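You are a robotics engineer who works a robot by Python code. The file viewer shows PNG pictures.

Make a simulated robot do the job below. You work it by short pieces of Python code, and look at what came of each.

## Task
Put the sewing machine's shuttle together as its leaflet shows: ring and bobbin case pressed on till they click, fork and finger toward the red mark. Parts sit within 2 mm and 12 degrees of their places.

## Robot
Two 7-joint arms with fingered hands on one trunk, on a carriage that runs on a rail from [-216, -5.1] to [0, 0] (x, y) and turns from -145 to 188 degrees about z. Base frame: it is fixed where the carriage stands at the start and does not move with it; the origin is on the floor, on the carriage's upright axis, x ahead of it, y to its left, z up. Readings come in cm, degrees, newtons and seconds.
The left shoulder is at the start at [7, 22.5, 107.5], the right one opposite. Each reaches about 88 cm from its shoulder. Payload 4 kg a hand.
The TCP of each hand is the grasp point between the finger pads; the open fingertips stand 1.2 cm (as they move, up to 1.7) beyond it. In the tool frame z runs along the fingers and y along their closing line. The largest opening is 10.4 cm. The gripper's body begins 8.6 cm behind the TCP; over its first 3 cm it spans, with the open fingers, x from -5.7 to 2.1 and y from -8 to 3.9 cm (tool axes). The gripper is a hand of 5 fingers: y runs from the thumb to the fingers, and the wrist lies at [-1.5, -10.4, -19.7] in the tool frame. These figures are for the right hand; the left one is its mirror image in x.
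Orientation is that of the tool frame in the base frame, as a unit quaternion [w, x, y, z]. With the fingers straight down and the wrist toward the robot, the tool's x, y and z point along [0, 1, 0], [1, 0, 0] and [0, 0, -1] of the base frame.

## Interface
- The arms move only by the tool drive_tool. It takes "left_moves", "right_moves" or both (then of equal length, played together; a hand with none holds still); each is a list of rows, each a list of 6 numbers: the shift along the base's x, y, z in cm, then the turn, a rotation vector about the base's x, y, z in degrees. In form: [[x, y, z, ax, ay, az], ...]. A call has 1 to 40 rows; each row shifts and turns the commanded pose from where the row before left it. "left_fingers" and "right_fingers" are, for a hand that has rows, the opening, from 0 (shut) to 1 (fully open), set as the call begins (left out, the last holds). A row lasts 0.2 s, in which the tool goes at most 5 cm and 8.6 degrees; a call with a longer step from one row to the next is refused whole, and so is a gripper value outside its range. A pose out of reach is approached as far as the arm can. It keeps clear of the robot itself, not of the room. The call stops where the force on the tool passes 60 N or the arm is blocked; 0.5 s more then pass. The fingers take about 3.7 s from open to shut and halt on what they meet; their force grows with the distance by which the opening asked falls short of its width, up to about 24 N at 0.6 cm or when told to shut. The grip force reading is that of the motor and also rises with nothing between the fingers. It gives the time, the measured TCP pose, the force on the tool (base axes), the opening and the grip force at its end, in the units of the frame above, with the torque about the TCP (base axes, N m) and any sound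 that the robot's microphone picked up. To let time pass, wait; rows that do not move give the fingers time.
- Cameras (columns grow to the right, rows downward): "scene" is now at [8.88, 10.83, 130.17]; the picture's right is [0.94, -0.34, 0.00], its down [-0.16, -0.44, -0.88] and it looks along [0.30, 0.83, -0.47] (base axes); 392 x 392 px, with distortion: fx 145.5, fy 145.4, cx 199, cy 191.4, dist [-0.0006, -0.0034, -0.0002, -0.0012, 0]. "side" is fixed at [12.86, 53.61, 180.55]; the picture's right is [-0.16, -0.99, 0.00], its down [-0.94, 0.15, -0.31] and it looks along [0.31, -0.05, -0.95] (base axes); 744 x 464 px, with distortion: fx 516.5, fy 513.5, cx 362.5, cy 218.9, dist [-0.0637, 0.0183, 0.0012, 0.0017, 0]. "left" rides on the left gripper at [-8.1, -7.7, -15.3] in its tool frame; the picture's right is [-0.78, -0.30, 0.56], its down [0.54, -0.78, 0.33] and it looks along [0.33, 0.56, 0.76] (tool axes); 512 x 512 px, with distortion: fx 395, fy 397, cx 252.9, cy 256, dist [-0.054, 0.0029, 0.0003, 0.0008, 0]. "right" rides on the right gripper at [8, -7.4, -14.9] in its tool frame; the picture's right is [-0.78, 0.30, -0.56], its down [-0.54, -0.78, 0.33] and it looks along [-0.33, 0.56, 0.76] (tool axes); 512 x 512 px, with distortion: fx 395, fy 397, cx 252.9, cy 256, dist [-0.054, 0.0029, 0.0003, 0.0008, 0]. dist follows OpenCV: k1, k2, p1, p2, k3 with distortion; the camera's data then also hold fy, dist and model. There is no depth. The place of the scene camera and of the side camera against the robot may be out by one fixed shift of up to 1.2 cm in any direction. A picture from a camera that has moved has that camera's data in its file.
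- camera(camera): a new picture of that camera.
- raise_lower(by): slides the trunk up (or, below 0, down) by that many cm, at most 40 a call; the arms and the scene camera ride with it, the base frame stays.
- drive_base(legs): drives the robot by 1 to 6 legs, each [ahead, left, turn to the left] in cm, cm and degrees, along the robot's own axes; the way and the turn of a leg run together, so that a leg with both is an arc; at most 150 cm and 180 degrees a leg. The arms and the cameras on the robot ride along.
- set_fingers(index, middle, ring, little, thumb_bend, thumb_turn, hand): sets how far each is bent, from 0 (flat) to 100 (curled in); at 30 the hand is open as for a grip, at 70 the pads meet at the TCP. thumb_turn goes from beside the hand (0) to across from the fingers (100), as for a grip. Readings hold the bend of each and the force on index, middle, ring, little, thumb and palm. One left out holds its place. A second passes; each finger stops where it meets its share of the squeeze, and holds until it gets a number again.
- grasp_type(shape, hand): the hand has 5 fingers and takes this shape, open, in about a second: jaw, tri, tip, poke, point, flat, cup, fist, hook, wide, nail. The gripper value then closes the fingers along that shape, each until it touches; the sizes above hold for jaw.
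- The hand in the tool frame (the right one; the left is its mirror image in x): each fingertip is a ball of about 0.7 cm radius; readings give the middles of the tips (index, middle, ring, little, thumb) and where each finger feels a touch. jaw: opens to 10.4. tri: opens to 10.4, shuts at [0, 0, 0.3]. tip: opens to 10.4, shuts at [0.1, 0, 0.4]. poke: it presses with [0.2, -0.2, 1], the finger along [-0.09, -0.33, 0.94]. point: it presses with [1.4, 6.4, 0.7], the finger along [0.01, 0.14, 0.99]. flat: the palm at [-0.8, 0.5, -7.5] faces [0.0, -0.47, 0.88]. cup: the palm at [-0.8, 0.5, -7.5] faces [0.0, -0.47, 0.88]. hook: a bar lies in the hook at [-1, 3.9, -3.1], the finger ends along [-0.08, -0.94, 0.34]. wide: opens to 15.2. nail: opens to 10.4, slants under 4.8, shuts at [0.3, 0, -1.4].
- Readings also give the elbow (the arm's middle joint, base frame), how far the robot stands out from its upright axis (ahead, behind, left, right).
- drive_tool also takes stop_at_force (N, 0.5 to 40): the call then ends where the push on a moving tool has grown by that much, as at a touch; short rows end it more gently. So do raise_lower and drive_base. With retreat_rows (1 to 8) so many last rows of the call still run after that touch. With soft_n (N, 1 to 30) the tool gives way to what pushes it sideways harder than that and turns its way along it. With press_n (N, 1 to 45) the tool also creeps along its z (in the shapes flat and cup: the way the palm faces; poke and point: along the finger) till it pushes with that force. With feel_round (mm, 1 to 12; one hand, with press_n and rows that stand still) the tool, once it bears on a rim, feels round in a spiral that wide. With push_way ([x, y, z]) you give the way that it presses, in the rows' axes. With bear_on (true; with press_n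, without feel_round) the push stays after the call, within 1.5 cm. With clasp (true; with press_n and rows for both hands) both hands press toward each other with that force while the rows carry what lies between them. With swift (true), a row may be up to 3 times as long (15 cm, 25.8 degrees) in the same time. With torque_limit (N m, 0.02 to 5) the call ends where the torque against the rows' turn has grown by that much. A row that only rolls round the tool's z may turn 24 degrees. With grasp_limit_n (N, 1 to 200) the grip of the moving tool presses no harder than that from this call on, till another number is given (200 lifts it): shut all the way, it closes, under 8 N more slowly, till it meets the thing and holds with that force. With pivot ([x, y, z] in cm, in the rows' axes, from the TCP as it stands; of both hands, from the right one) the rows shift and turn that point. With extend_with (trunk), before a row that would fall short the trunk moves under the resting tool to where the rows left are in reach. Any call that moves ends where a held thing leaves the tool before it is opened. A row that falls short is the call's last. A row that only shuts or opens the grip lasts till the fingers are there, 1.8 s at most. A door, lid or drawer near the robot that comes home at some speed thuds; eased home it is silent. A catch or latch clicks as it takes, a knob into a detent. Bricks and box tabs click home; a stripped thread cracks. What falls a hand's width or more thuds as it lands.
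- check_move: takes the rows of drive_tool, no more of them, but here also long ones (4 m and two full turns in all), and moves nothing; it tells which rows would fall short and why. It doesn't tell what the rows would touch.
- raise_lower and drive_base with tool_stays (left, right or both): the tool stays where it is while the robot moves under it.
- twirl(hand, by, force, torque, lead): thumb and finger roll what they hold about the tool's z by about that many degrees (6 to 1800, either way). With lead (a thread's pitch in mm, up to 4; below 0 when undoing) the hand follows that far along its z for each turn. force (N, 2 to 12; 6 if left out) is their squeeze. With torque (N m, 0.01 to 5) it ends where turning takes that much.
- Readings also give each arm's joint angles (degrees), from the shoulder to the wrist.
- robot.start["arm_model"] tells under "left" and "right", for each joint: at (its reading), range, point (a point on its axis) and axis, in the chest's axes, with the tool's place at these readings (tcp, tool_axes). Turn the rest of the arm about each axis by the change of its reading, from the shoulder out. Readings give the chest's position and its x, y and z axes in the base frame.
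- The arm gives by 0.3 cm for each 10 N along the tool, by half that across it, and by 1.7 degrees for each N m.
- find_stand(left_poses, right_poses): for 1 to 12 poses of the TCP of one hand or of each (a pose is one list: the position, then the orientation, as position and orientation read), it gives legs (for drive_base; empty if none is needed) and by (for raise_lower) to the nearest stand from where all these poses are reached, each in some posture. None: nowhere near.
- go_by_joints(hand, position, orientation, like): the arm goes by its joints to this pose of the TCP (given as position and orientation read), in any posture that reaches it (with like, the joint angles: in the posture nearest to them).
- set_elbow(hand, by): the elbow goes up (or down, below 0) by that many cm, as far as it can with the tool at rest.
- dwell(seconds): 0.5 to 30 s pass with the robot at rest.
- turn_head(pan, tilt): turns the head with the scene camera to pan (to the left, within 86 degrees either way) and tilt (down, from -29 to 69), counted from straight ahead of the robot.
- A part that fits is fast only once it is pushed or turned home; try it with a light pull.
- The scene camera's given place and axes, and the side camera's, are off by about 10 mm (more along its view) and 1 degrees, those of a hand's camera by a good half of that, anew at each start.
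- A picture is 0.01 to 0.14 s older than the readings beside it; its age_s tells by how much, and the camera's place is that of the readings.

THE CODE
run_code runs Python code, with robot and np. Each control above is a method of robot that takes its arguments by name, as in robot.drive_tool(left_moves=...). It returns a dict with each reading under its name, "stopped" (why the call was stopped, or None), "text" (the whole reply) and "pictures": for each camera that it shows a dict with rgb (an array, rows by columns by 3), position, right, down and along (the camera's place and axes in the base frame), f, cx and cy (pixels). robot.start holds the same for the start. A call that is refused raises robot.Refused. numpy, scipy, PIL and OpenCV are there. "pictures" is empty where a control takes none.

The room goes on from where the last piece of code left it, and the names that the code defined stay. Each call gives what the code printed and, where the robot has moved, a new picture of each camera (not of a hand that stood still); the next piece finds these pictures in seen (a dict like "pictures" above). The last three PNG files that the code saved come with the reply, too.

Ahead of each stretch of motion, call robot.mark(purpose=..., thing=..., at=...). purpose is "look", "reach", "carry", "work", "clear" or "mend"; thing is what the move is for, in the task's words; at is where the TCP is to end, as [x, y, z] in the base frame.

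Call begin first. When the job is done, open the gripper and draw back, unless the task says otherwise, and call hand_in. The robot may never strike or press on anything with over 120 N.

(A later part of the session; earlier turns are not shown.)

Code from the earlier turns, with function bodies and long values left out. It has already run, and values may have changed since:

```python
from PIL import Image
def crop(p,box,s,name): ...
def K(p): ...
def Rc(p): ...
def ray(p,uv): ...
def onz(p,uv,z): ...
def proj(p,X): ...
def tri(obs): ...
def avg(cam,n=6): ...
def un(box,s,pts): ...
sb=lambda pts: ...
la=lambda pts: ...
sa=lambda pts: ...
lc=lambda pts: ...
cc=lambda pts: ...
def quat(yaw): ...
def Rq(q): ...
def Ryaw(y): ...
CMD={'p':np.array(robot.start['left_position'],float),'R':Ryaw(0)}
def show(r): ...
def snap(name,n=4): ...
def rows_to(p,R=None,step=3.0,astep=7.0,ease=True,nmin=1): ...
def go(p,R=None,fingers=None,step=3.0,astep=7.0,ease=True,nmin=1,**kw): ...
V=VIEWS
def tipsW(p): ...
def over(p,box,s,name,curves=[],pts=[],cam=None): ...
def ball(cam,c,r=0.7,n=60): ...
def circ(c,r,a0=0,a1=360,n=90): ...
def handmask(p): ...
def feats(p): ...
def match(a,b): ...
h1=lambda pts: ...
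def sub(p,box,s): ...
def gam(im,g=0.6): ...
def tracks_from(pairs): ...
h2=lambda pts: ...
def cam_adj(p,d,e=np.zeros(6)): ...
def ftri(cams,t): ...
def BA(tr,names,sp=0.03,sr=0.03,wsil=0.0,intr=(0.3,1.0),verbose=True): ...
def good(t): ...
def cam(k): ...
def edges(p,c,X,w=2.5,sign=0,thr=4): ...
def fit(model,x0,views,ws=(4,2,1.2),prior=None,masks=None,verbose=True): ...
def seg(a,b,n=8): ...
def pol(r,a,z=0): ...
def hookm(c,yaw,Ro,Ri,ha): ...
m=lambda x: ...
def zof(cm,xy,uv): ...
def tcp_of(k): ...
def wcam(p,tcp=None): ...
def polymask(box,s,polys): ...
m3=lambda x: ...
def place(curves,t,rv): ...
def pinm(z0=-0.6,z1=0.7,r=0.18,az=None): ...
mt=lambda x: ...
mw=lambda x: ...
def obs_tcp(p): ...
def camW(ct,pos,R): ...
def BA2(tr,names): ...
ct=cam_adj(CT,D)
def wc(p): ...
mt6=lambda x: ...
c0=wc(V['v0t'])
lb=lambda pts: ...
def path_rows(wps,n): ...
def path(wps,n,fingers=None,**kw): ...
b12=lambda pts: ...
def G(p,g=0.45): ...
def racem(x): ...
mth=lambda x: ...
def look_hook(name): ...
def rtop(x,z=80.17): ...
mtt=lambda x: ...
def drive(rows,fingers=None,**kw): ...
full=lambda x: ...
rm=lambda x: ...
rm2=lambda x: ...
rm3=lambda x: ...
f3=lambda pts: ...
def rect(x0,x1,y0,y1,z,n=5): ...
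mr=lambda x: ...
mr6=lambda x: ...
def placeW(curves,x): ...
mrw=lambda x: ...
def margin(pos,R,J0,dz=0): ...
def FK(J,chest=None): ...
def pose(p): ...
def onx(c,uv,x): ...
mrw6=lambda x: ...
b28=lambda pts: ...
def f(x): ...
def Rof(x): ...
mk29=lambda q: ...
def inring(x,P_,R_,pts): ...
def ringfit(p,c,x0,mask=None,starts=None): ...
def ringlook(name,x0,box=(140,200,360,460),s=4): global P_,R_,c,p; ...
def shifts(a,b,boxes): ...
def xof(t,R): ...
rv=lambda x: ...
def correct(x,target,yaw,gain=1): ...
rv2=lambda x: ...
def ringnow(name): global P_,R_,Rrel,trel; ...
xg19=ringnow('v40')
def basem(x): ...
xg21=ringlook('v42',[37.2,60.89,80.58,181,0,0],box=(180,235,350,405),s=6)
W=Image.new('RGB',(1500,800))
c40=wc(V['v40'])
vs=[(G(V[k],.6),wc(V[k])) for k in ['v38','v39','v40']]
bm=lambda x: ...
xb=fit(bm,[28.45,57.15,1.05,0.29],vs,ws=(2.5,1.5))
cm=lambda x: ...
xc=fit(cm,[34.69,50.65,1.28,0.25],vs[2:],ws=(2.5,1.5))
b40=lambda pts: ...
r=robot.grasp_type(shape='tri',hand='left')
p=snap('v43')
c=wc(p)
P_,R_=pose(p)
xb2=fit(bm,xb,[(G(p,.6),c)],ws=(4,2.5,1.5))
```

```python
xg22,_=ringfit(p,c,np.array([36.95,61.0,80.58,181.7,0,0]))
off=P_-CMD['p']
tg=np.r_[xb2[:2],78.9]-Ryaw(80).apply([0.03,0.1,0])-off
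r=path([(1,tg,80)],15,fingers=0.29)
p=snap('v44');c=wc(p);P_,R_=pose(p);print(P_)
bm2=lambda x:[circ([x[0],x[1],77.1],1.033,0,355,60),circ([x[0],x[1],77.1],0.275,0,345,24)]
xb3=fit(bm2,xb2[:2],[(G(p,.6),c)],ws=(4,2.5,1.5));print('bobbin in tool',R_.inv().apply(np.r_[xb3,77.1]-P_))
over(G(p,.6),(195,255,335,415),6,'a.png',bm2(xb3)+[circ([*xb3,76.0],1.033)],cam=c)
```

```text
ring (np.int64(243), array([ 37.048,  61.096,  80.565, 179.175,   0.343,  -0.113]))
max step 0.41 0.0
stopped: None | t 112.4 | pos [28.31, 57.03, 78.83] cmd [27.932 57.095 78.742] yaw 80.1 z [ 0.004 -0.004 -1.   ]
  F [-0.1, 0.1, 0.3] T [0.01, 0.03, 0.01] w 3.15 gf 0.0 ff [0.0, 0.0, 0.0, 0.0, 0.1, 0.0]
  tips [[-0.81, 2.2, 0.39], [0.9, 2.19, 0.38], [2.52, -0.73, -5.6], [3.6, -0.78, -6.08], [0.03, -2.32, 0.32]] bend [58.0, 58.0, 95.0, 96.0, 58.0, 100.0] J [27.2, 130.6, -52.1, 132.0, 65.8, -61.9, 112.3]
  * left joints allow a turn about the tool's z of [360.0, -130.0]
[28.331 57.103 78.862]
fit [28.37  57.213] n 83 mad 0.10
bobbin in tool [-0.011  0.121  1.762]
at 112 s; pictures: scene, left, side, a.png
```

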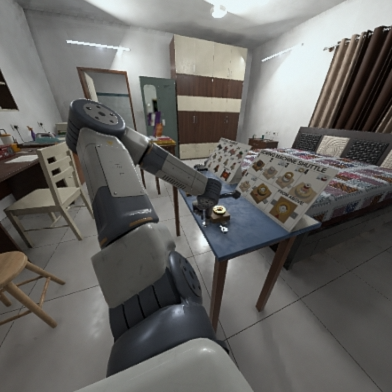

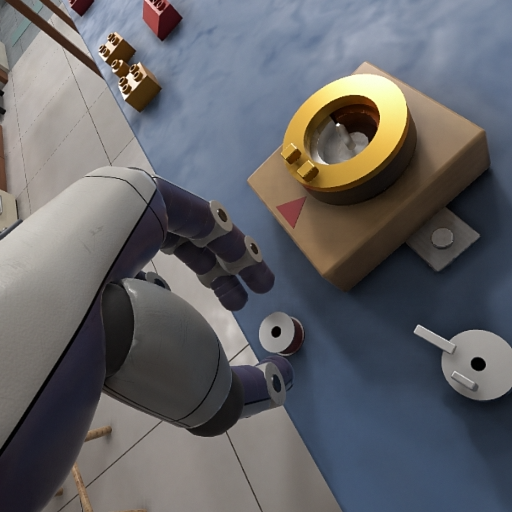

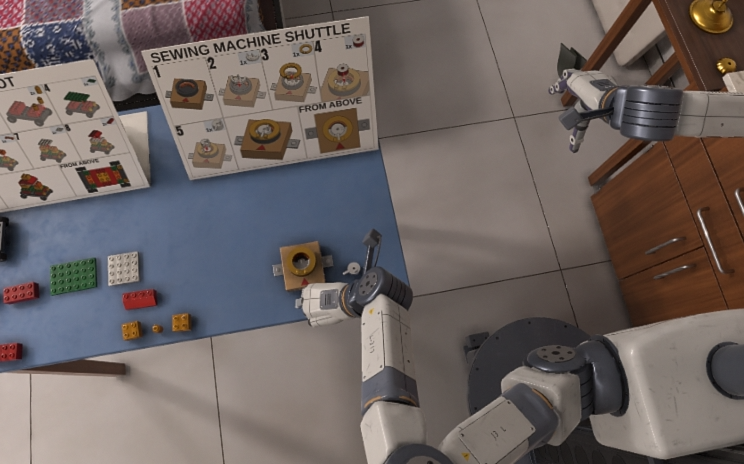

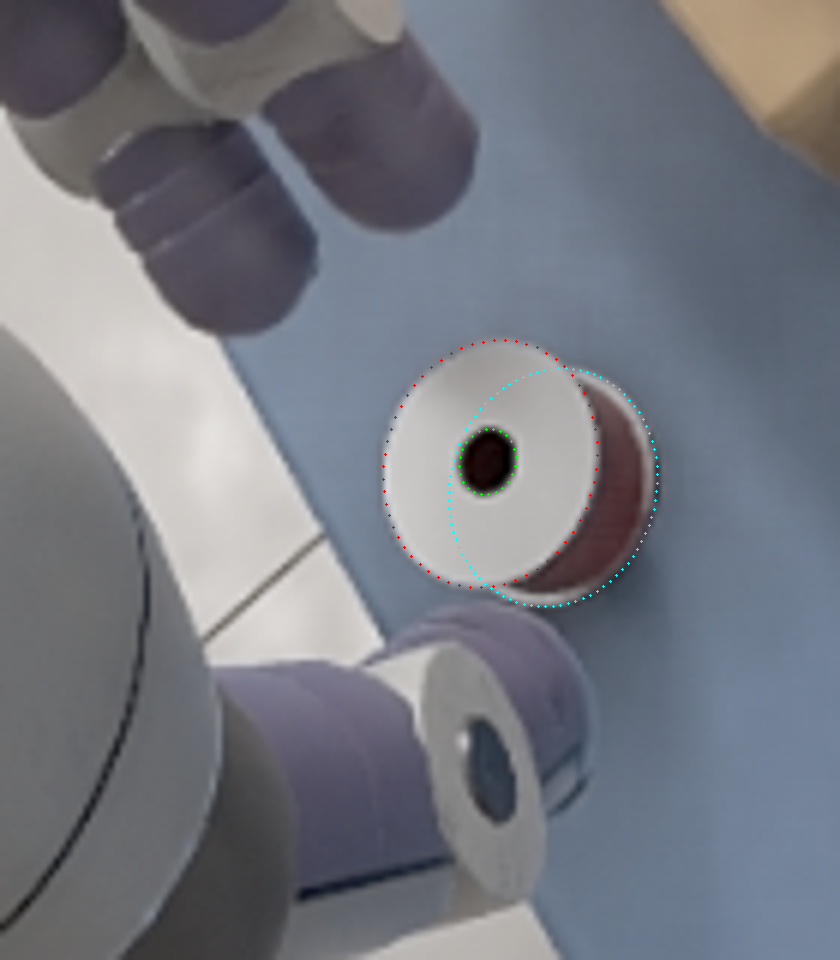

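```python
r=drive([[0.02,0,-0.35],[0.02,0,-0.5],[0,0,-0.35],[0,0,-0.2]]+[[0,0,-0.06]]*4,stop_at_force=2)
r=drive([[0,0,0]]*4,fingers=0,grasp_limit_n=4)
p=snap('v45');c=wc(p);P_,R_=pose(p);print(P_)
gam(sub(p,(195,265,315,395),7),0.7).save('a.png')
```

```text
stopped: None | t 114.3 | pos [28.21, 57.13, 77.22] cmd [27.972 57.095 77.102] yaw 80.1 z [ 0.004 -0.004 -1.   ]
  F [0.6, -0.3, 0.9] T [0.01, 0.0, -0.01] w 3.16 gf 0.0 ff [0.2, 0.1, 0.0, 0.1, 0.6, 0.0]
  tips [[-0.81, 2.2, 0.39], [0.9, 2.19, 0.38], [2.52, -0.73, -5.6], [3.6, -0.78, -6.08], [0.03, -2.32, 0.32]] bend [58.0, 58.0, 95.0, 96.0, 58.0, 100.0] J [26.5, 128.5, -53.8, 131.9, 62.5, -61.8, 114.8]
  * left_touch [None, None, None, None, [-0.31, -2.65, 1.26]]
  * left joints allow a turn about the tool's z of [360.0, -130.0]
stopped: None | t 116.3 | pos [28.22, 57.13, 77.25] cmd [27.972 57.095 77.102] yaw 80.1 z [ 0.004 -0.004 -1.   ]
  F [0.7, 0.2, 1.4] T [0.0, -0.04, -0.04] w 1.23 gf 3.9 ff [1.9, 2.5, 0.0, 0.0, 5.1, 0.1]
  tips [[-0.88, 1.33, 0.4], [0.84, 1.16, 0.44], [2.49, -0.61, -6.25], [3.58, -0.68, -6.84], [-0.02, -1.57, 0.25]] bend [65.0, 66.0, 99.0, 100.0, 65.0, 100.0] J [26.5, 128.5, -53.8, 131.9, 62.5, -61.7, 114.7]
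  * left_mean force [-0.12, -0.18, 1.02]
  * left_touch [[-0.6, 0.9, 0.42], [0.54, 0.8, 0.45], None, None, [-0.09, -1.05, 0.48]]
  * right_mean force [0.28, -0.02, -0.05]
  * left joints allow a turn about the tool's z of [360.0, -130.0]
[28.346 57.175 77.253]
at 116 s; pictures: scene, left, side, a.png
```

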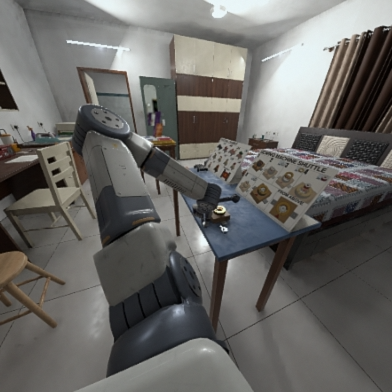

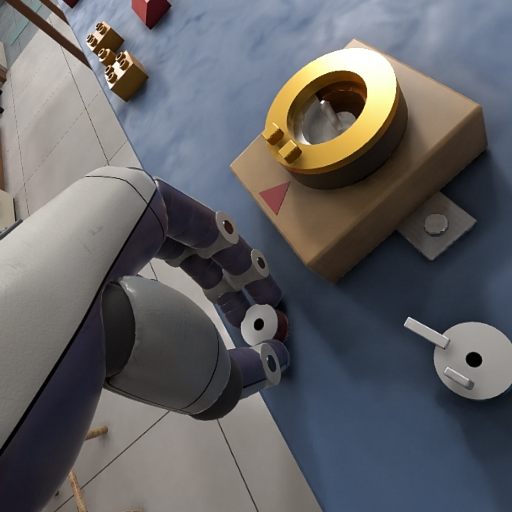

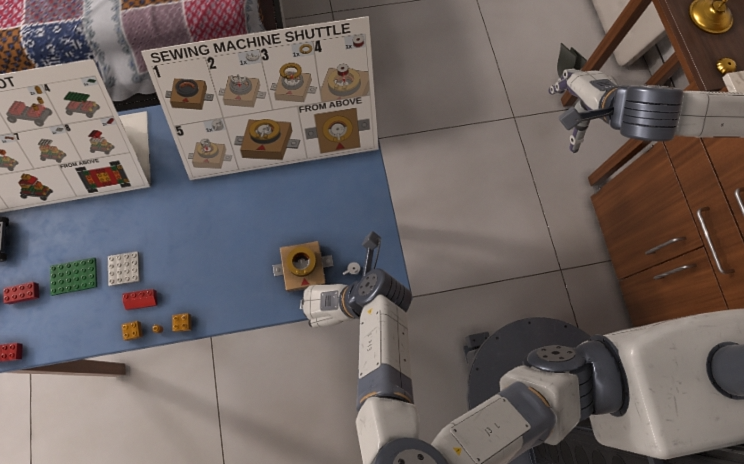

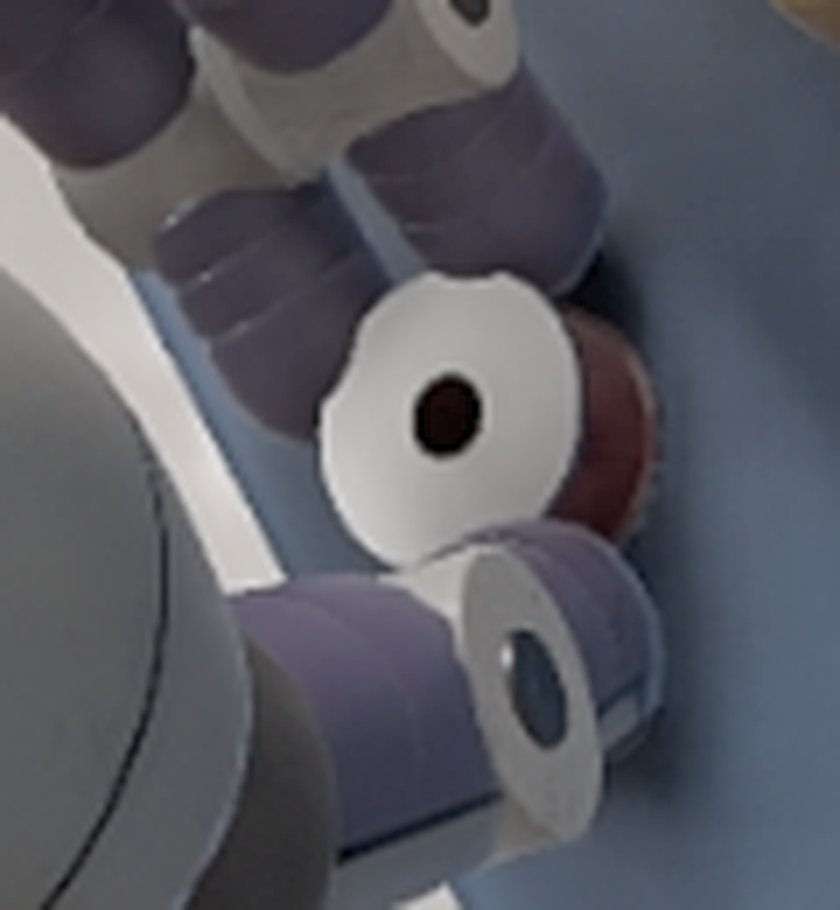

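```python
mkb=polymask((195,265),7,[[(150,220),(340,170),(410,280),(345,410),(300,450),(220,400)],[(330,150),(520,60),(620,200),(560,300),(430,295)],[(200,580),(380,560),(480,510),(590,515),(680,620),(660,780),(200,900)]])
BB=[circ([0,0,0],1.033,0,355,72),circ([0,0,0],0.275,0,345,24),circ([0,0,-1.08],1.033,-170,-70,24)]
mb=lambda x:place(BB,x[:3],[x[3],x[4],0])
zb=P_[2]-77.1
xb4=fit(mb,[-0.05,-0.05,zb,0,0],[(G(p,.6),ct)],masks=[mkb],ws=(3,1.5,1.2),prior=lambda x:[(x[2]-zb)/0.01,x[3]*5,x[4]*5])
for k in ['v44','v45']: ringfit(V[k],wc(V[k]),xg22,starts=[(0,0,0,0,0,0),(0,-.1,0,2,0,0)])
robot.mark(purpose='carry',thing='bobbin',at=[37.03,61.05,81.9])
r=path([(0.4,[28.3,57.2,82.0],80),(0.7,[33.5,59.5,83.7],80),(1,[36.72,60.95,82.9],80)],16)
p=snap('v46',8);c=wc(p);P_,R_=pose(p);print(P_)
xb5=fit(mb,xb4,[(G(p,.6),ct)],masks=[mkb],ws=(3,1.5,1.2),prior=lambda x:[(x[2]-zb)/0.01])
xg23,model=ringfit(p,c,np.array([37.03,61.03,80.58,181,0,0]),mask=mkb)
print('bobbin bottom',P_+R_.apply(place([[[0,0,-1.1]]],xb5[:3],[*xb5[3:],0])[0][0]))
over(G(p,.6),(200,270,350,420),6,'a.png',model(xg23)+[P_+R_.apply(X) for X in mb(xb5)],cam=c)
```

```text
fit [-0.022  0.165  0.153 -0.003  0.014] n 70 mad 0.09
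ring (np.int64(234), array([ 37.037,  61.02 ,  80.587, 179.397,   0.221,  -0.154]))
ring (np.int64(216), array([ 37.028,  61.044,  80.631, 179.518,   0.163,  -0.057]))
max step 1.57 0.0
stopped: None | t 120.0 | pos [37.09, 60.98, 83.2] cmd [36.72 60.95 82.9 ] yaw 80.1 z [ 0.002 -0.002 -1.   ]
  F [0.1, 0.5, 0.7] T [0.01, 0.0, 0.02] w 1.18 gf 4.6 ff [1.6, 2.6, 0.1, 0.0, 4.1, 0.0]
  tips [[-0.88, 1.33, 0.4], [0.81, 1.16, 0.36], [2.49, -0.61, -6.25], [3.72, -0.74, -6.75], [0.0, -1.68, 0.31]] bend [65.0, 66.0, 100.0, 100.0, 65.0, 100.0] J [15.7, 122.8, -32.0, 113.8, 75.6, -68.6, 100.6]
  * left_touch [[-0.57, 0.96, 0.42], [0.53, 0.79, 0.36], None, None, [-0.01, -1.06, 0.36]]
  * left joints allow a turn about the tool's z of [170.0, -130.0]
[37.026 61.036 83.205]
fit [-0.025  0.131  0.153 -0.181 -1.83 ] n 74 mad 0.12
ring (np.int64(157), array([ 37.053,  61.023,  80.701, 179.105,  -0.217,   0.017]))
bobbin bottom [37.111 61.155 81.953]
at 120 s; pictures: scene, left, side, a.png
```

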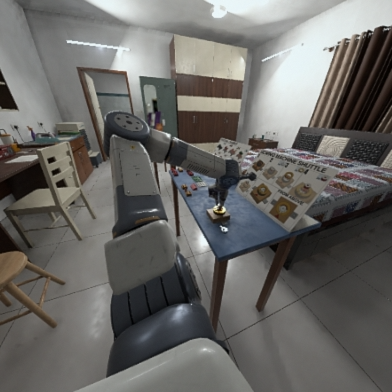

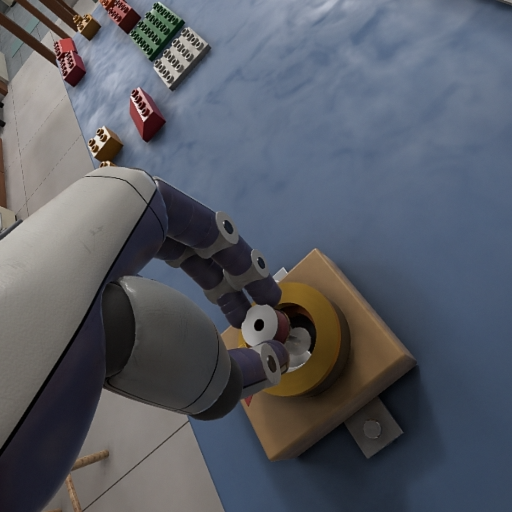

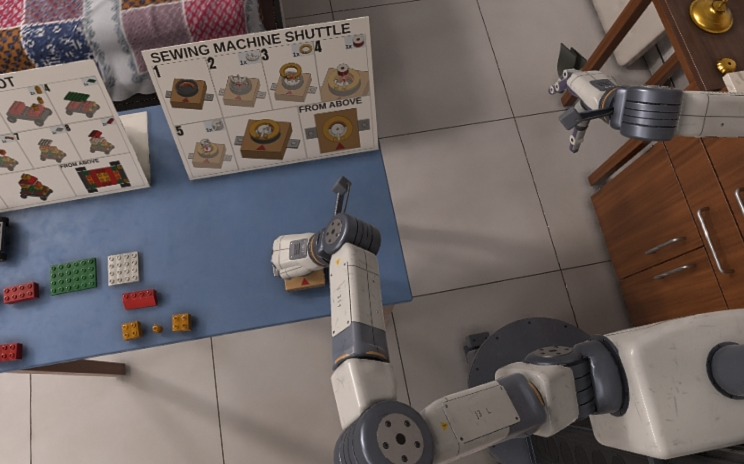

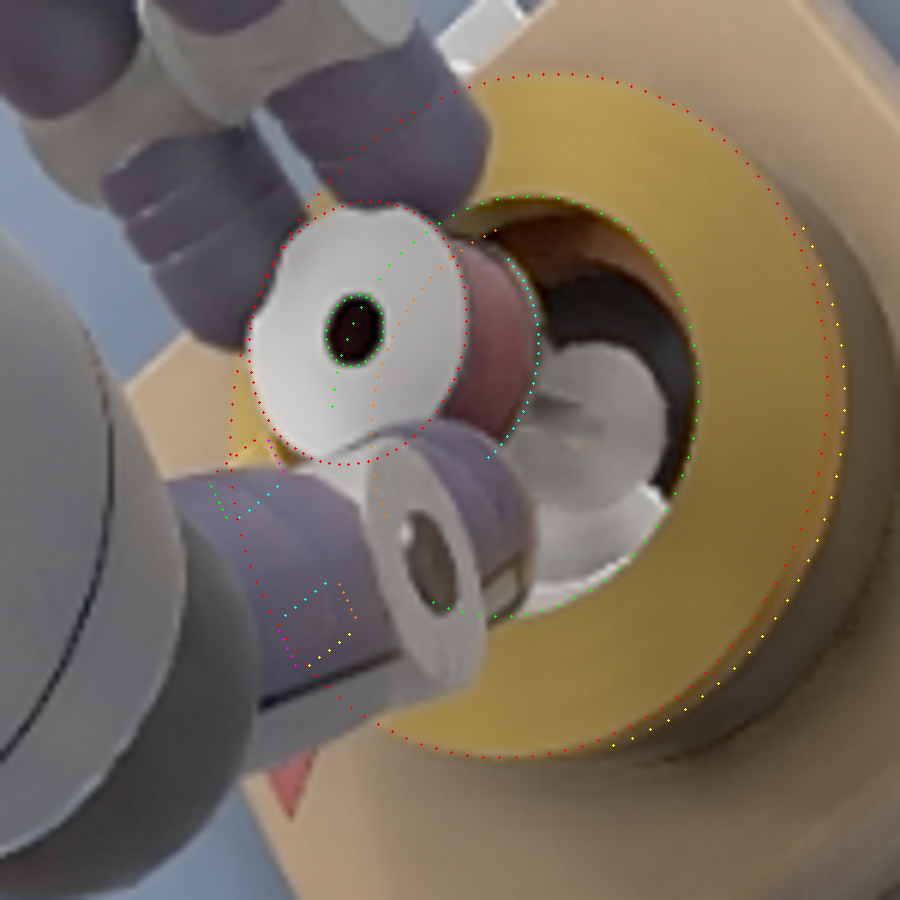

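```python
def pinrel(k,xg,a0,a1):
    cc_=wc(V[k])
    return fit(lambda x:[circ([xg[0]+x[0],xg[1]+x[1],xg[2]-1.42],0.77,a0,a1,30)],[0,0],[(G(V[k],.6),cc_)],ws=(2.5,1.5,1.2))
pinrel('v46',xg23,-70,90);pinrel('v40',xg19,-70,70);pinrel('v42',xg21,-70,70)
def botc(x): return P_+R_.apply(place([[[0,0,-1.1]]],x[:3],[*x[3:],0])[0][0])
dp=np.array([37.04,61.04,81.1])-botc(xb5);print(dp)
r=drive([dp*k for k in (0.3,0.4,0.3)])
RV=[circ([0,0,0],2.91,-125,85,70),circ([0,0,0],1.795,-100,100,50)]
def boblook(name):
    global p,c,P_,R_
    p=snap(name,8);c=wc(p);P_,R_=pose(p);print(P_)
    xb_=fit(mb,xb5,[(G(p,.6),ct)],masks=[mkb],ws=(3,1.5,1.2),prior=lambda x:[(x[2]-zb)/0.01])
    xg_,model=ringfit(p,c,np.array([37.03,61.04,80.63,181,0,0]),mask=mkb)
    x2=fit(lambda x:[X+x for X in RV],xg_[:3],[(G(p,.6),c)],masks=[mkb],ws=(1.2,1.0))
    print('bobbin bottom',botc(xb_),'rel',botc(xb_)-x2)
    over(G(p,.6),(190,260,340,410),6,'a.png',[X+x2 for X in RV]+[P_+R_.apply(X) for X in mb(xb_)],cam=c)
    return botc(xb_)-x2
rel=boblook('v47')
```

```text
fit [ 0.051 -0.023] n 29 mad 0.11
fit [ 0.061 -0.017] n 25 mad 0.11
fit [ 0.055 -0.023] n 24 mad 0.10
[-0.071 -0.115 -0.853]
stopped: None | t 121.1 | pos [37.03, 60.79, 82.05] cmd [36.649 60.835 82.047] yaw 80.1 z [ 0.002 -0.002 -1.   ]
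  F [-0.3, -0.3, 0.2] T [-0.03, 0.0, 0.0] w 1.18 gf 4.3 ff [1.7, 2.6, 0.0, 0.0, 4.0, 0.0]
  tips [[-0.88, 1.33, 0.4], [0.81, 1.16, 0.36], [2.49, -0.61, -6.25], [3.72, -0.74, -6.75], [0.0, -1.68, 0.31]] bend [65.0, 66.0, 100.0, 100.0, 65.0, 100.0] J [15.1, 121.9, -32.5, 114.2, 74.1, -68.3, 102.0]
  * left_touch [[-0.64, 0.87, 0.37], [0.48, 0.8, 0.37], None, None, [0.01, -1.04, 0.29]]
  * left joints allow a turn about the tool's z of [170.0, -130.0]
[37.018 60.914 82.096]
fit [-0.032  0.127  0.153  0.251 -2.491] n 74 mad 0.19
ring (np.int64(151), array([ 36.989,  61.045,  80.637, 179.155,  -0.37 ,   0.029]))
fit [36.977 61.059 80.63 ] n 78 mad 0.11
bobbin bottom [37.12  61.018 80.844] rel [ 0.143 -0.041  0.214]
at 121 s; pictures: scene, left, side, a.png
```

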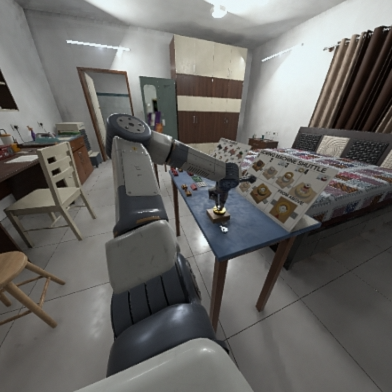

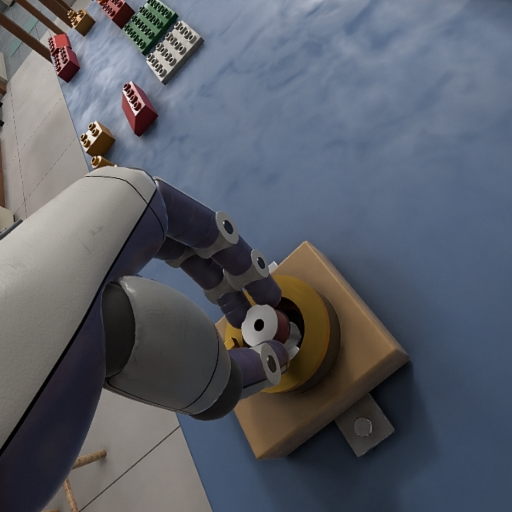

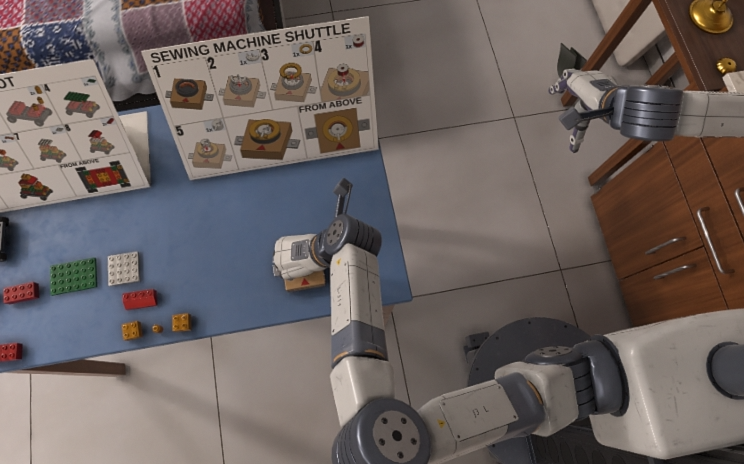

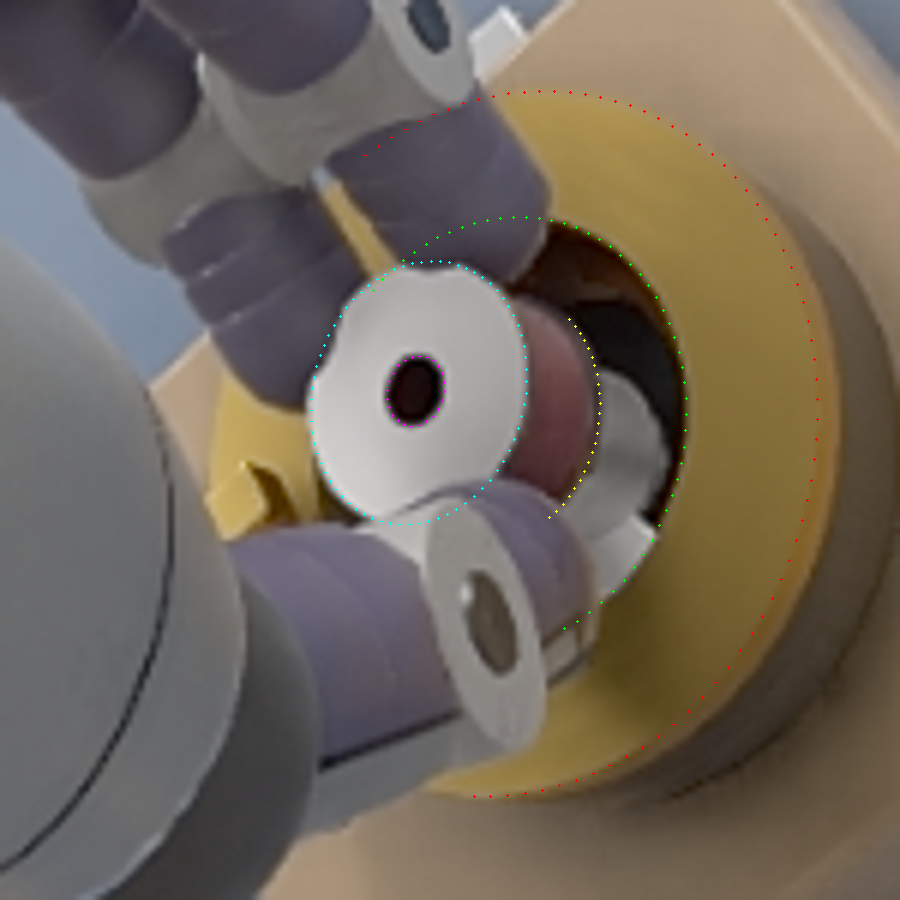

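```python
r=drive([[-0.07,0.02,-0.02]]+[[0,0,-0.05]]*14,stop_at_force=2)
rel=boblook('v48')
```

```text
stopped: stopped in row 12 (left hand): the force on the tool changed by as much as was asked; the commanded pose now lies on the row's line, as far along as the tool got | t 124.0 | pos [36.91, 60.8, 81.87] cmd [36.579 60.855 81.822] yaw 80.1 z [ 0.004 -0.004 -1.   ]
  F [-0.6, -0.5, 0.1] T [0.01, -0.03, -0.02] w 1.18 gf 3.9 ff [1.7, 2.7, 0.0, 0.0, 4.4, 0.0]
  tips [[-0.88, 1.33, 0.4], [0.81, 1.16, 0.36], [2.49, -0.61, -6.25], [3.72, -0.74, -6.75], [0.03, -1.56, 0.3]] bend [65.0, 66.0, 100.0, 100.0, 65.0, 100.0] J [15.2, 121.8, -32.9, 114.4, 73.9, -68.0, 102.3]
  * left_touch [[-0.66, 0.86, 0.47], [0.54, 0.76, 0.4], None, None, [-0.03, -1.07, 0.37]]
  * left joints allow a turn about the tool's z of [170.0, -130.0]
  * stopped in row 12 (left hand) the force on the tool changed by as much as was asked; the commanded pose now lies on the row's line, as far along as the tool got
[36.955 60.873 81.855]
fit [-0.024  0.132  0.153  0.388 -1.393] n 74 mad 0.11
ring (np.int64(142), array([ 37.031,  60.968,  80.647, 179.61 ,  -0.671,   0.278]))
fit [37.009 61.011 80.58 ] n 78 mad 0.11
bobbin bottom [37.031 60.982 80.602] rel [ 0.022 -0.03   0.022]
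at 124 s; pictures: scene, side, a.png
```

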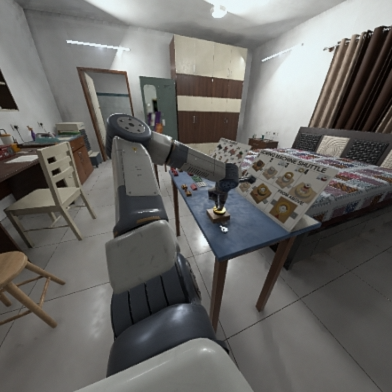

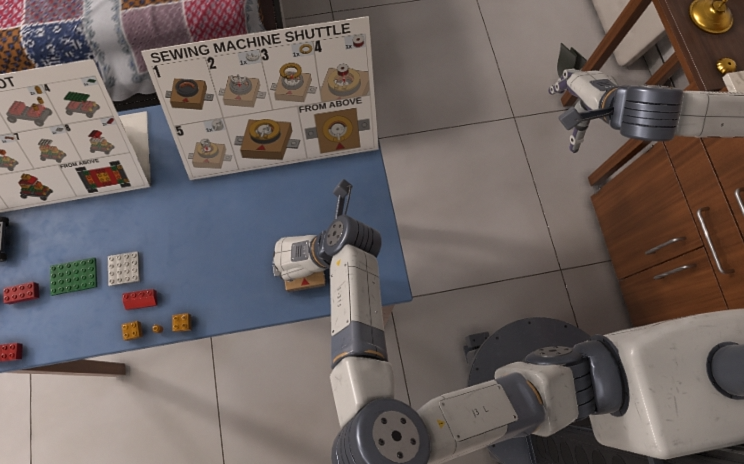

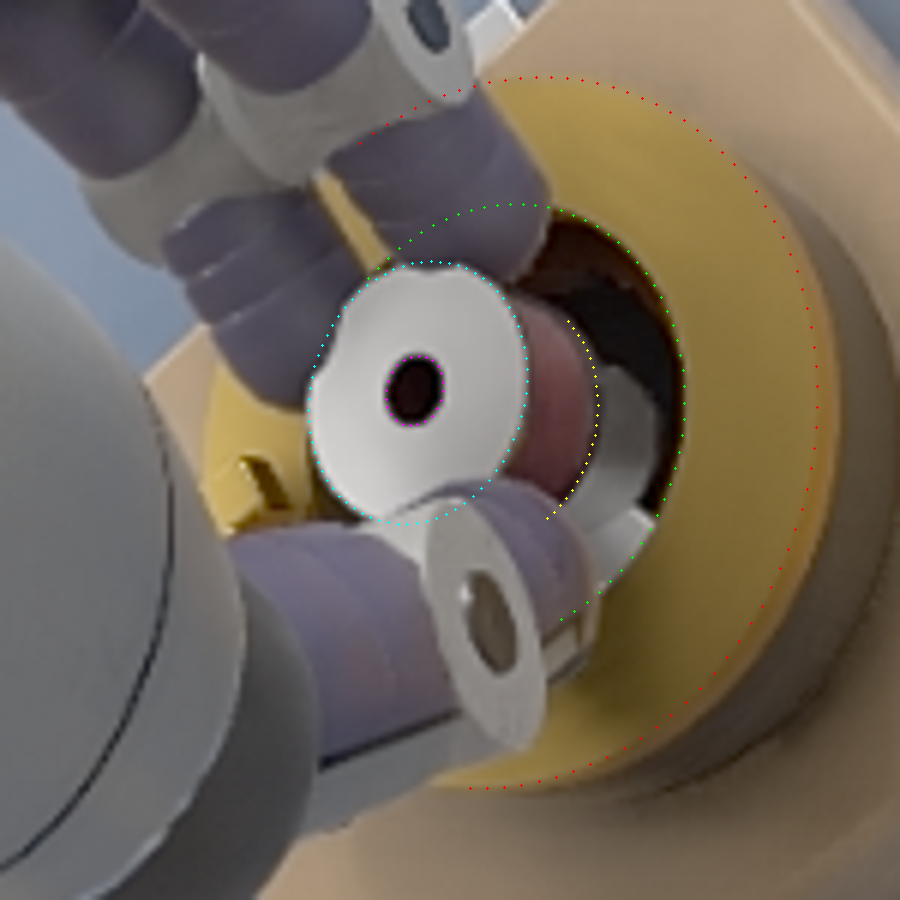

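```python
robot.mark(purpose='clear',thing='bobbin',at=[36.95,60.87,81.9])
r=drive([[0,0,0]]*3,fingers=0.25)
p=snap('v49',8);c=wc(p);P_,R_=pose(p);print(P_)
x2=fit(lambda x:[X+x for X in RV],[37.01,61.01,80.6],[(G(p,.6),c)],masks=[mkb],ws=(2.5,1.2,1.0))
over(G(p,.6),(190,260,340,410),6,'a.png',[X+x2 for X in RV]+[circ(x2+[0.055,-0.02,-0.32],1.033)],cam=c)
```

```text
stopped: None | t 125.3 | pos [36.91, 60.79, 81.88] cmd [36.579 60.855 81.822] yaw 80.1 z [ 0.004 -0.004 -1.   ]
  F [-0.2, -0.4, 0.6] T [-0.01, 0.02, -0.01] w 2.47 gf 0.1 ff [0.1, 0.0, 0.0, 0.1, 0.5, 0.0]
  tips [[-1.01, 2.01, 0.39], [0.85, 1.98, 0.37], [2.51, -0.62, -5.67], [3.56, -0.79, -6.32], [-0.01, -2.24, 0.27]] bend [60.0, 60.0, 95.0, 97.0, 61.0, 100.0] J [15.2, 121.8, -32.9, 114.4, 73.9, -68.0, 102.3]
  * left_mean force [0.18, -0.16, 0.53]
  * left_touch [None, None, None, None, [-0.38, -2.43, 1.34]]
  * right_mean force [-0.11, -0.09, -0.2]
  * left joints allow a turn about the tool's z of [170.0, -130.0]
[36.955 60.865 81.861]
fit [37.024 60.998 80.621] n 77 mad 0.10
at 125 s; pictures: scene, left, side, a.png
```

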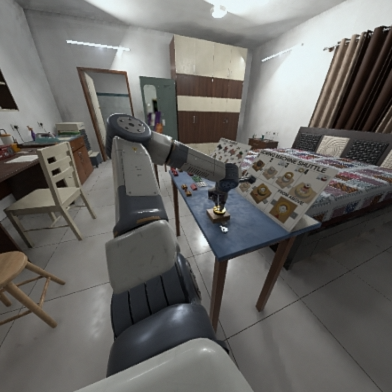

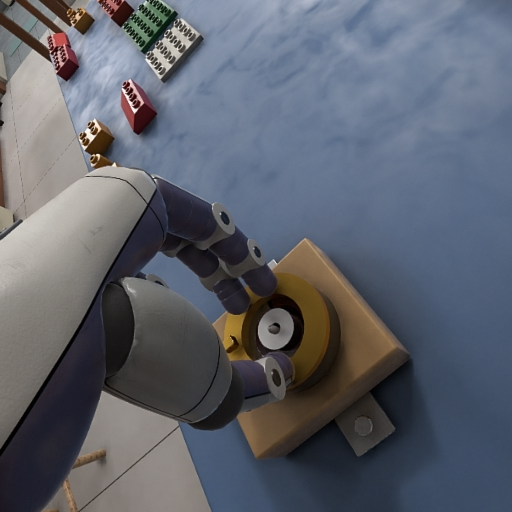

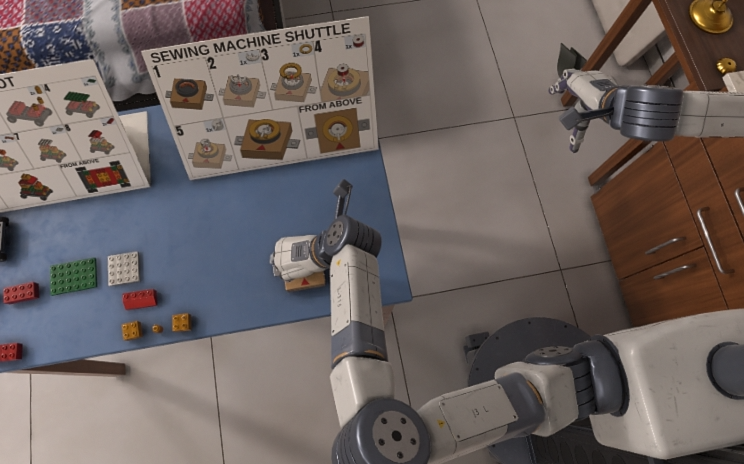

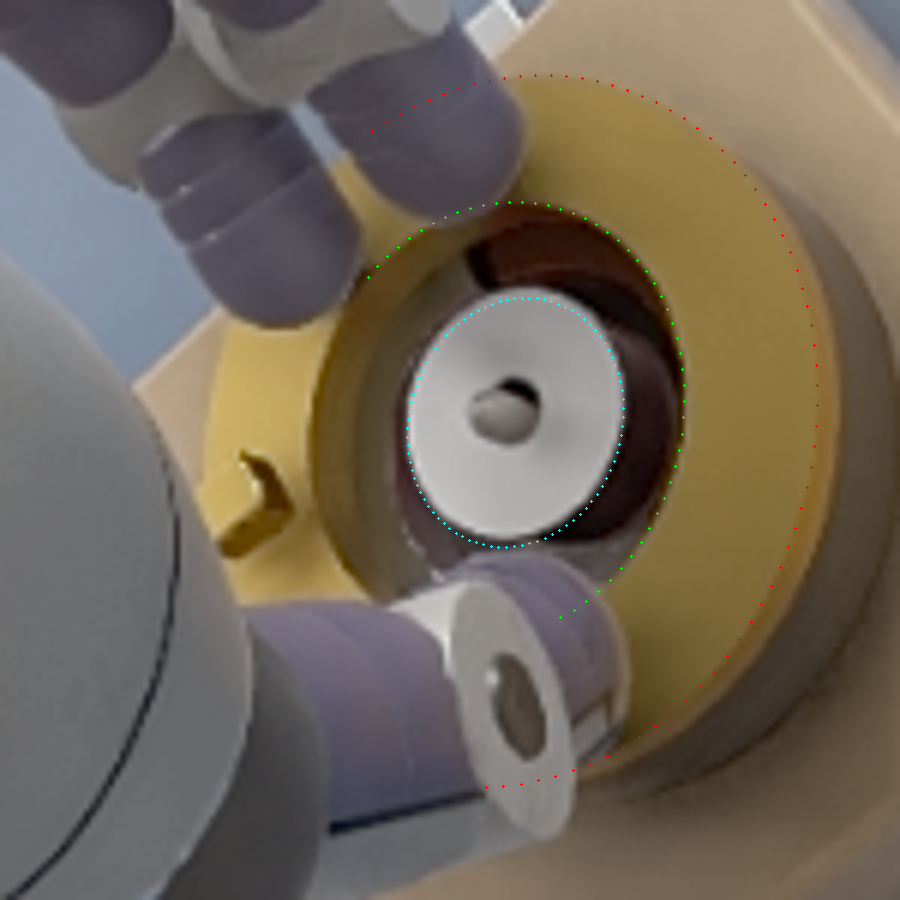

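```python
xbs=fit(lambda x:[circ([x2[0]+x[0],x2[1]+x[1],x2[2]-0.32],1.033,0,355,60)],[0.06,0.03],[(G(p,.6),c)],ws=(2,1.2))
robot.mark(purpose='reach',thing='bobbin case',at=[34.7,50.65,77.55])
r=path([(0.22,[36.5,60.5,83.7],76),(0.68,[34.7,51.8,83.0],37),(1,[34.35,50.55,79.3],30)],15,fingers=0.36)
CS=[circ([0,0,0],1.271,20,340,70),circ([0,0,0],0.24,0,345,20),seg([1.3,.18,.2],[2.48,.18,.2],10),seg([1.3,-.18,.2],[2.48,-.18,.2],10),seg([2.48,-.18,.2],[2.48,.18,.2],3)]
p=snap('v50',8);c=wc(p);P_,R_=pose(p);print(P_)
mcw=lambda x:placeW(CS,[x[0],x[1],77.4,x[2]])
for k in ['v43','v45']: xc0=fit(mcw,[34.7,50.7,110.4],[(G(V[k],.6),wc(V[k]))],ws=(4,2,1.2))
xc1=fit(mcw,xc0,[(G(p,.6),c)],ws=(4,2,1.2));print('case in tool',R_.inv().apply(np.r_[xc1[:2],77.4]-P_))
over(G(p,.6),(195,255,335,415),6,'a.png',mcw(xc1)+[circ([*xc1[:2],76.0],1.271)],cam=c)
```

```text
fit [0.096 0.048] n 60 mad 0.17
max step 1.75 7.4
stopped: None | t 128.7 | pos [34.54, 50.47, 79.35] cmd [34.35 50.55 79.3 ] yaw 30.3 z [ 0.001 -0.005 -1.   ]
  F [-0.9, 0.3, 0.1] T [-0.02, -0.05, -0.01] w 3.79 gf 0.0 ff [0.0, 0.0, 0.0, 0.1, 0.1, 0.0]
  tips [[-0.94, 2.59, 0.39], [0.83, 2.58, 0.4], [2.46, -0.68, -5.44], [3.56, -0.75, -6.15], [0.02, -2.74, 0.24]] bend [55.0, 55.0, 95.0, 96.0, 55.0, 100.0] J [34.6, 128.1, -54.2, 132.9, 66.4, -38.3, 68.4]
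  * left joints allow a turn about the tool's z of [10.0, -120.0]
[34.572 50.587 79.387]
fit [ 34.661  50.784 110.5  ] n 113 mad 0.10
fit [ 34.631  50.741 110.382] n 94 mad 0.19
fit [ 34.661  50.77  110.289] n 113 mad 0.11
case in tool [0.124 0.173 1.986]
at 129 s; pictures: scene, left, side, a.png
```

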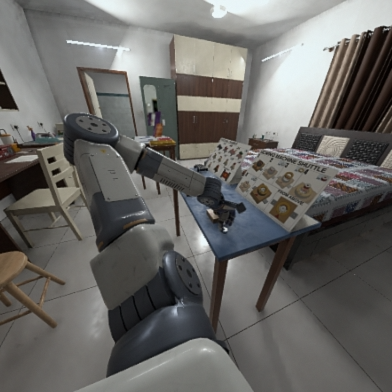

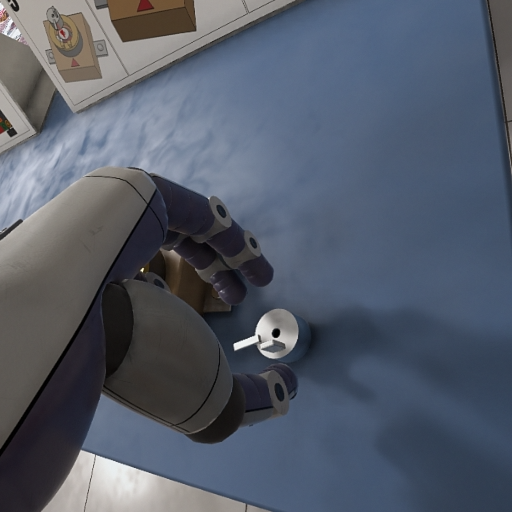

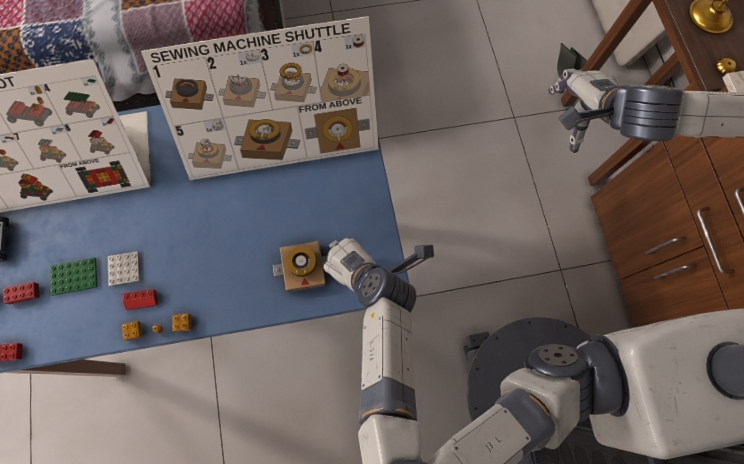

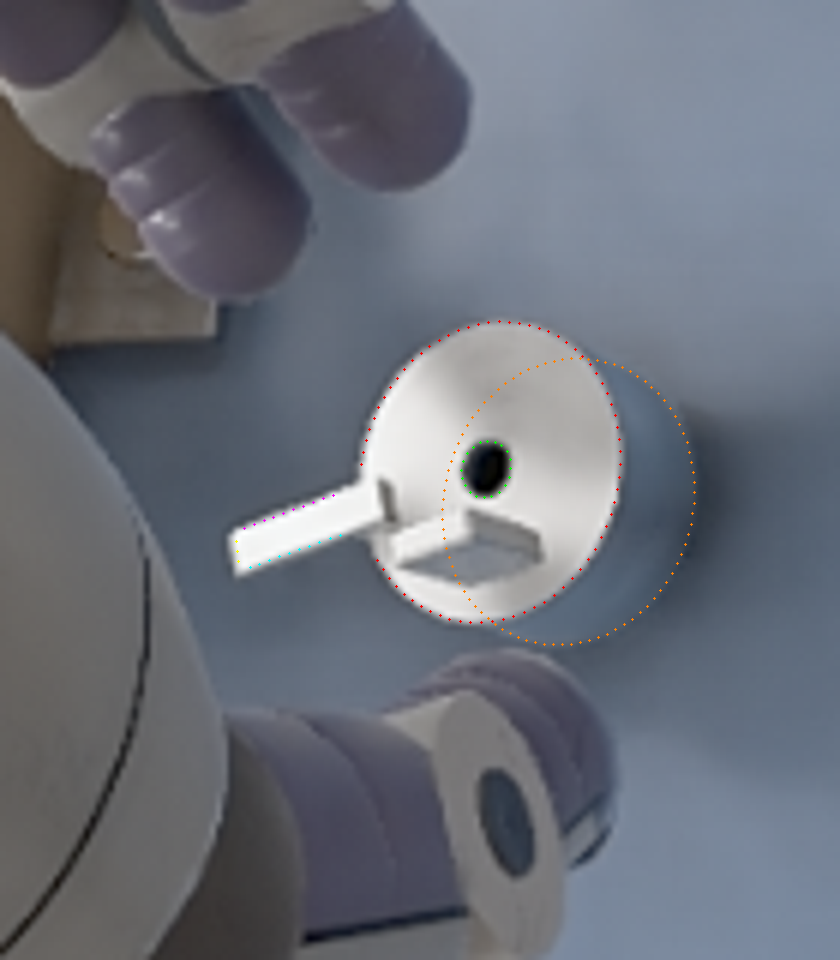

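```python
r=drive([[0,0.06,-0.4],[0,0.07,-0.6],[0,0.02,-0.55],[0,0,-0.27]])
r=drive([[0,0,0]]*4,fingers=0,grasp_limit_n=5)
p=snap('v51',8);c=wc(p);P_,R_=pose(p);print(P_)
zc=P_[2]-77.4
CS2=CS+[circ([0,0,-1.4],1.271,150,250,24)]
mc=lambda x:place(CS2,x[:3],x[3:])
mkc=lambda q:(np.linalg.norm(q[:,None]-proj(ct,p['tips'][[0,1,4]])[None],axis=2)>[14,14,19]).all(1)&~((q[:,1]>349)&(q[:,0]<280))
xc2=fit(mc,[0,0.1,zc,0,0,80],[(G(p,.6),ct)],masks=[mkc],ws=(4,2.5,1.5,1.2),prior=lambda x:[(x[2]-zc)/0.01,x[3]*5,x[4]*5])
over(G(p,.6),(195,265,315,395),7,'a.png',mc(xc2),cam=ct)
```

```text
stopped: None | t 130.0 | pos [34.66, 50.58, 77.36] cmd [34.35 50.7  77.48] yaw 30.4 z [ 0.001 -0.005 -1.   ]
  F [0.0, 0.3, 0.3] T [0.02, -0.02, 0.06] w 3.79 gf 0.1 ff [0.0, 0.1, 0.1, 0.0, 0.0, 0.1]
  tips [[-0.94, 2.59, 0.39], [0.83, 2.58, 0.4], [2.46, -0.68, -5.44], [3.56, -0.75, -6.15], [0.02, -2.74, 0.24]] bend [55.0, 55.0, 95.0, 96.0, 55.0, 100.0] J [34.9, 125.5, -57.1, 132.8, 60.8, -38.4, 71.7]
  * left joints allow a turn about the tool's z of [20.0, -70.0]
stopped: None | t 132.0 | pos [34.66, 50.59, 77.38] cmd [34.35 50.7  77.48] yaw 30.4 z [ 0.001 -0.005 -1.   ]
  F [0.5, 0.2, 0.2] T [0.0, 0.0, -0.01] w 1.79 gf 4.5 ff [1.8, 2.8, 0.0, 0.0, 4.5, 0.1]
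  tips [[-0.9, 1.64, 0.42], [0.81, 1.57, 0.4], [2.46, -0.63, -6.18], [3.7, -0.69, -6.68], [-0.02, -1.88, 0.22]] bend [63.0, 63.0, 100.0, 100.0, 63.0, 100.0] J [34.9, 125.6, -57.1, 132.8, 60.9, -38.4, 71.7]
  * left_mean force [0.04, 0.01, 0.08]
  * left_touch [[-0.63, 1.17, 0.38], [0.53, 1.07, 0.44], None, None, [-0.01, -1.34, 0.32]]
  * right_mean force [-0.04, 0.05, -0.04]
  * left joints allow a turn about the tool's z of [20.0, -70.0]
[34.632 50.689 77.425]
fit [-0.006  0.098  0.025 -0.001 -0.778 77.875] n 96 mad 0.19
at 132 s; pictures: scene, left, side, a.png
```

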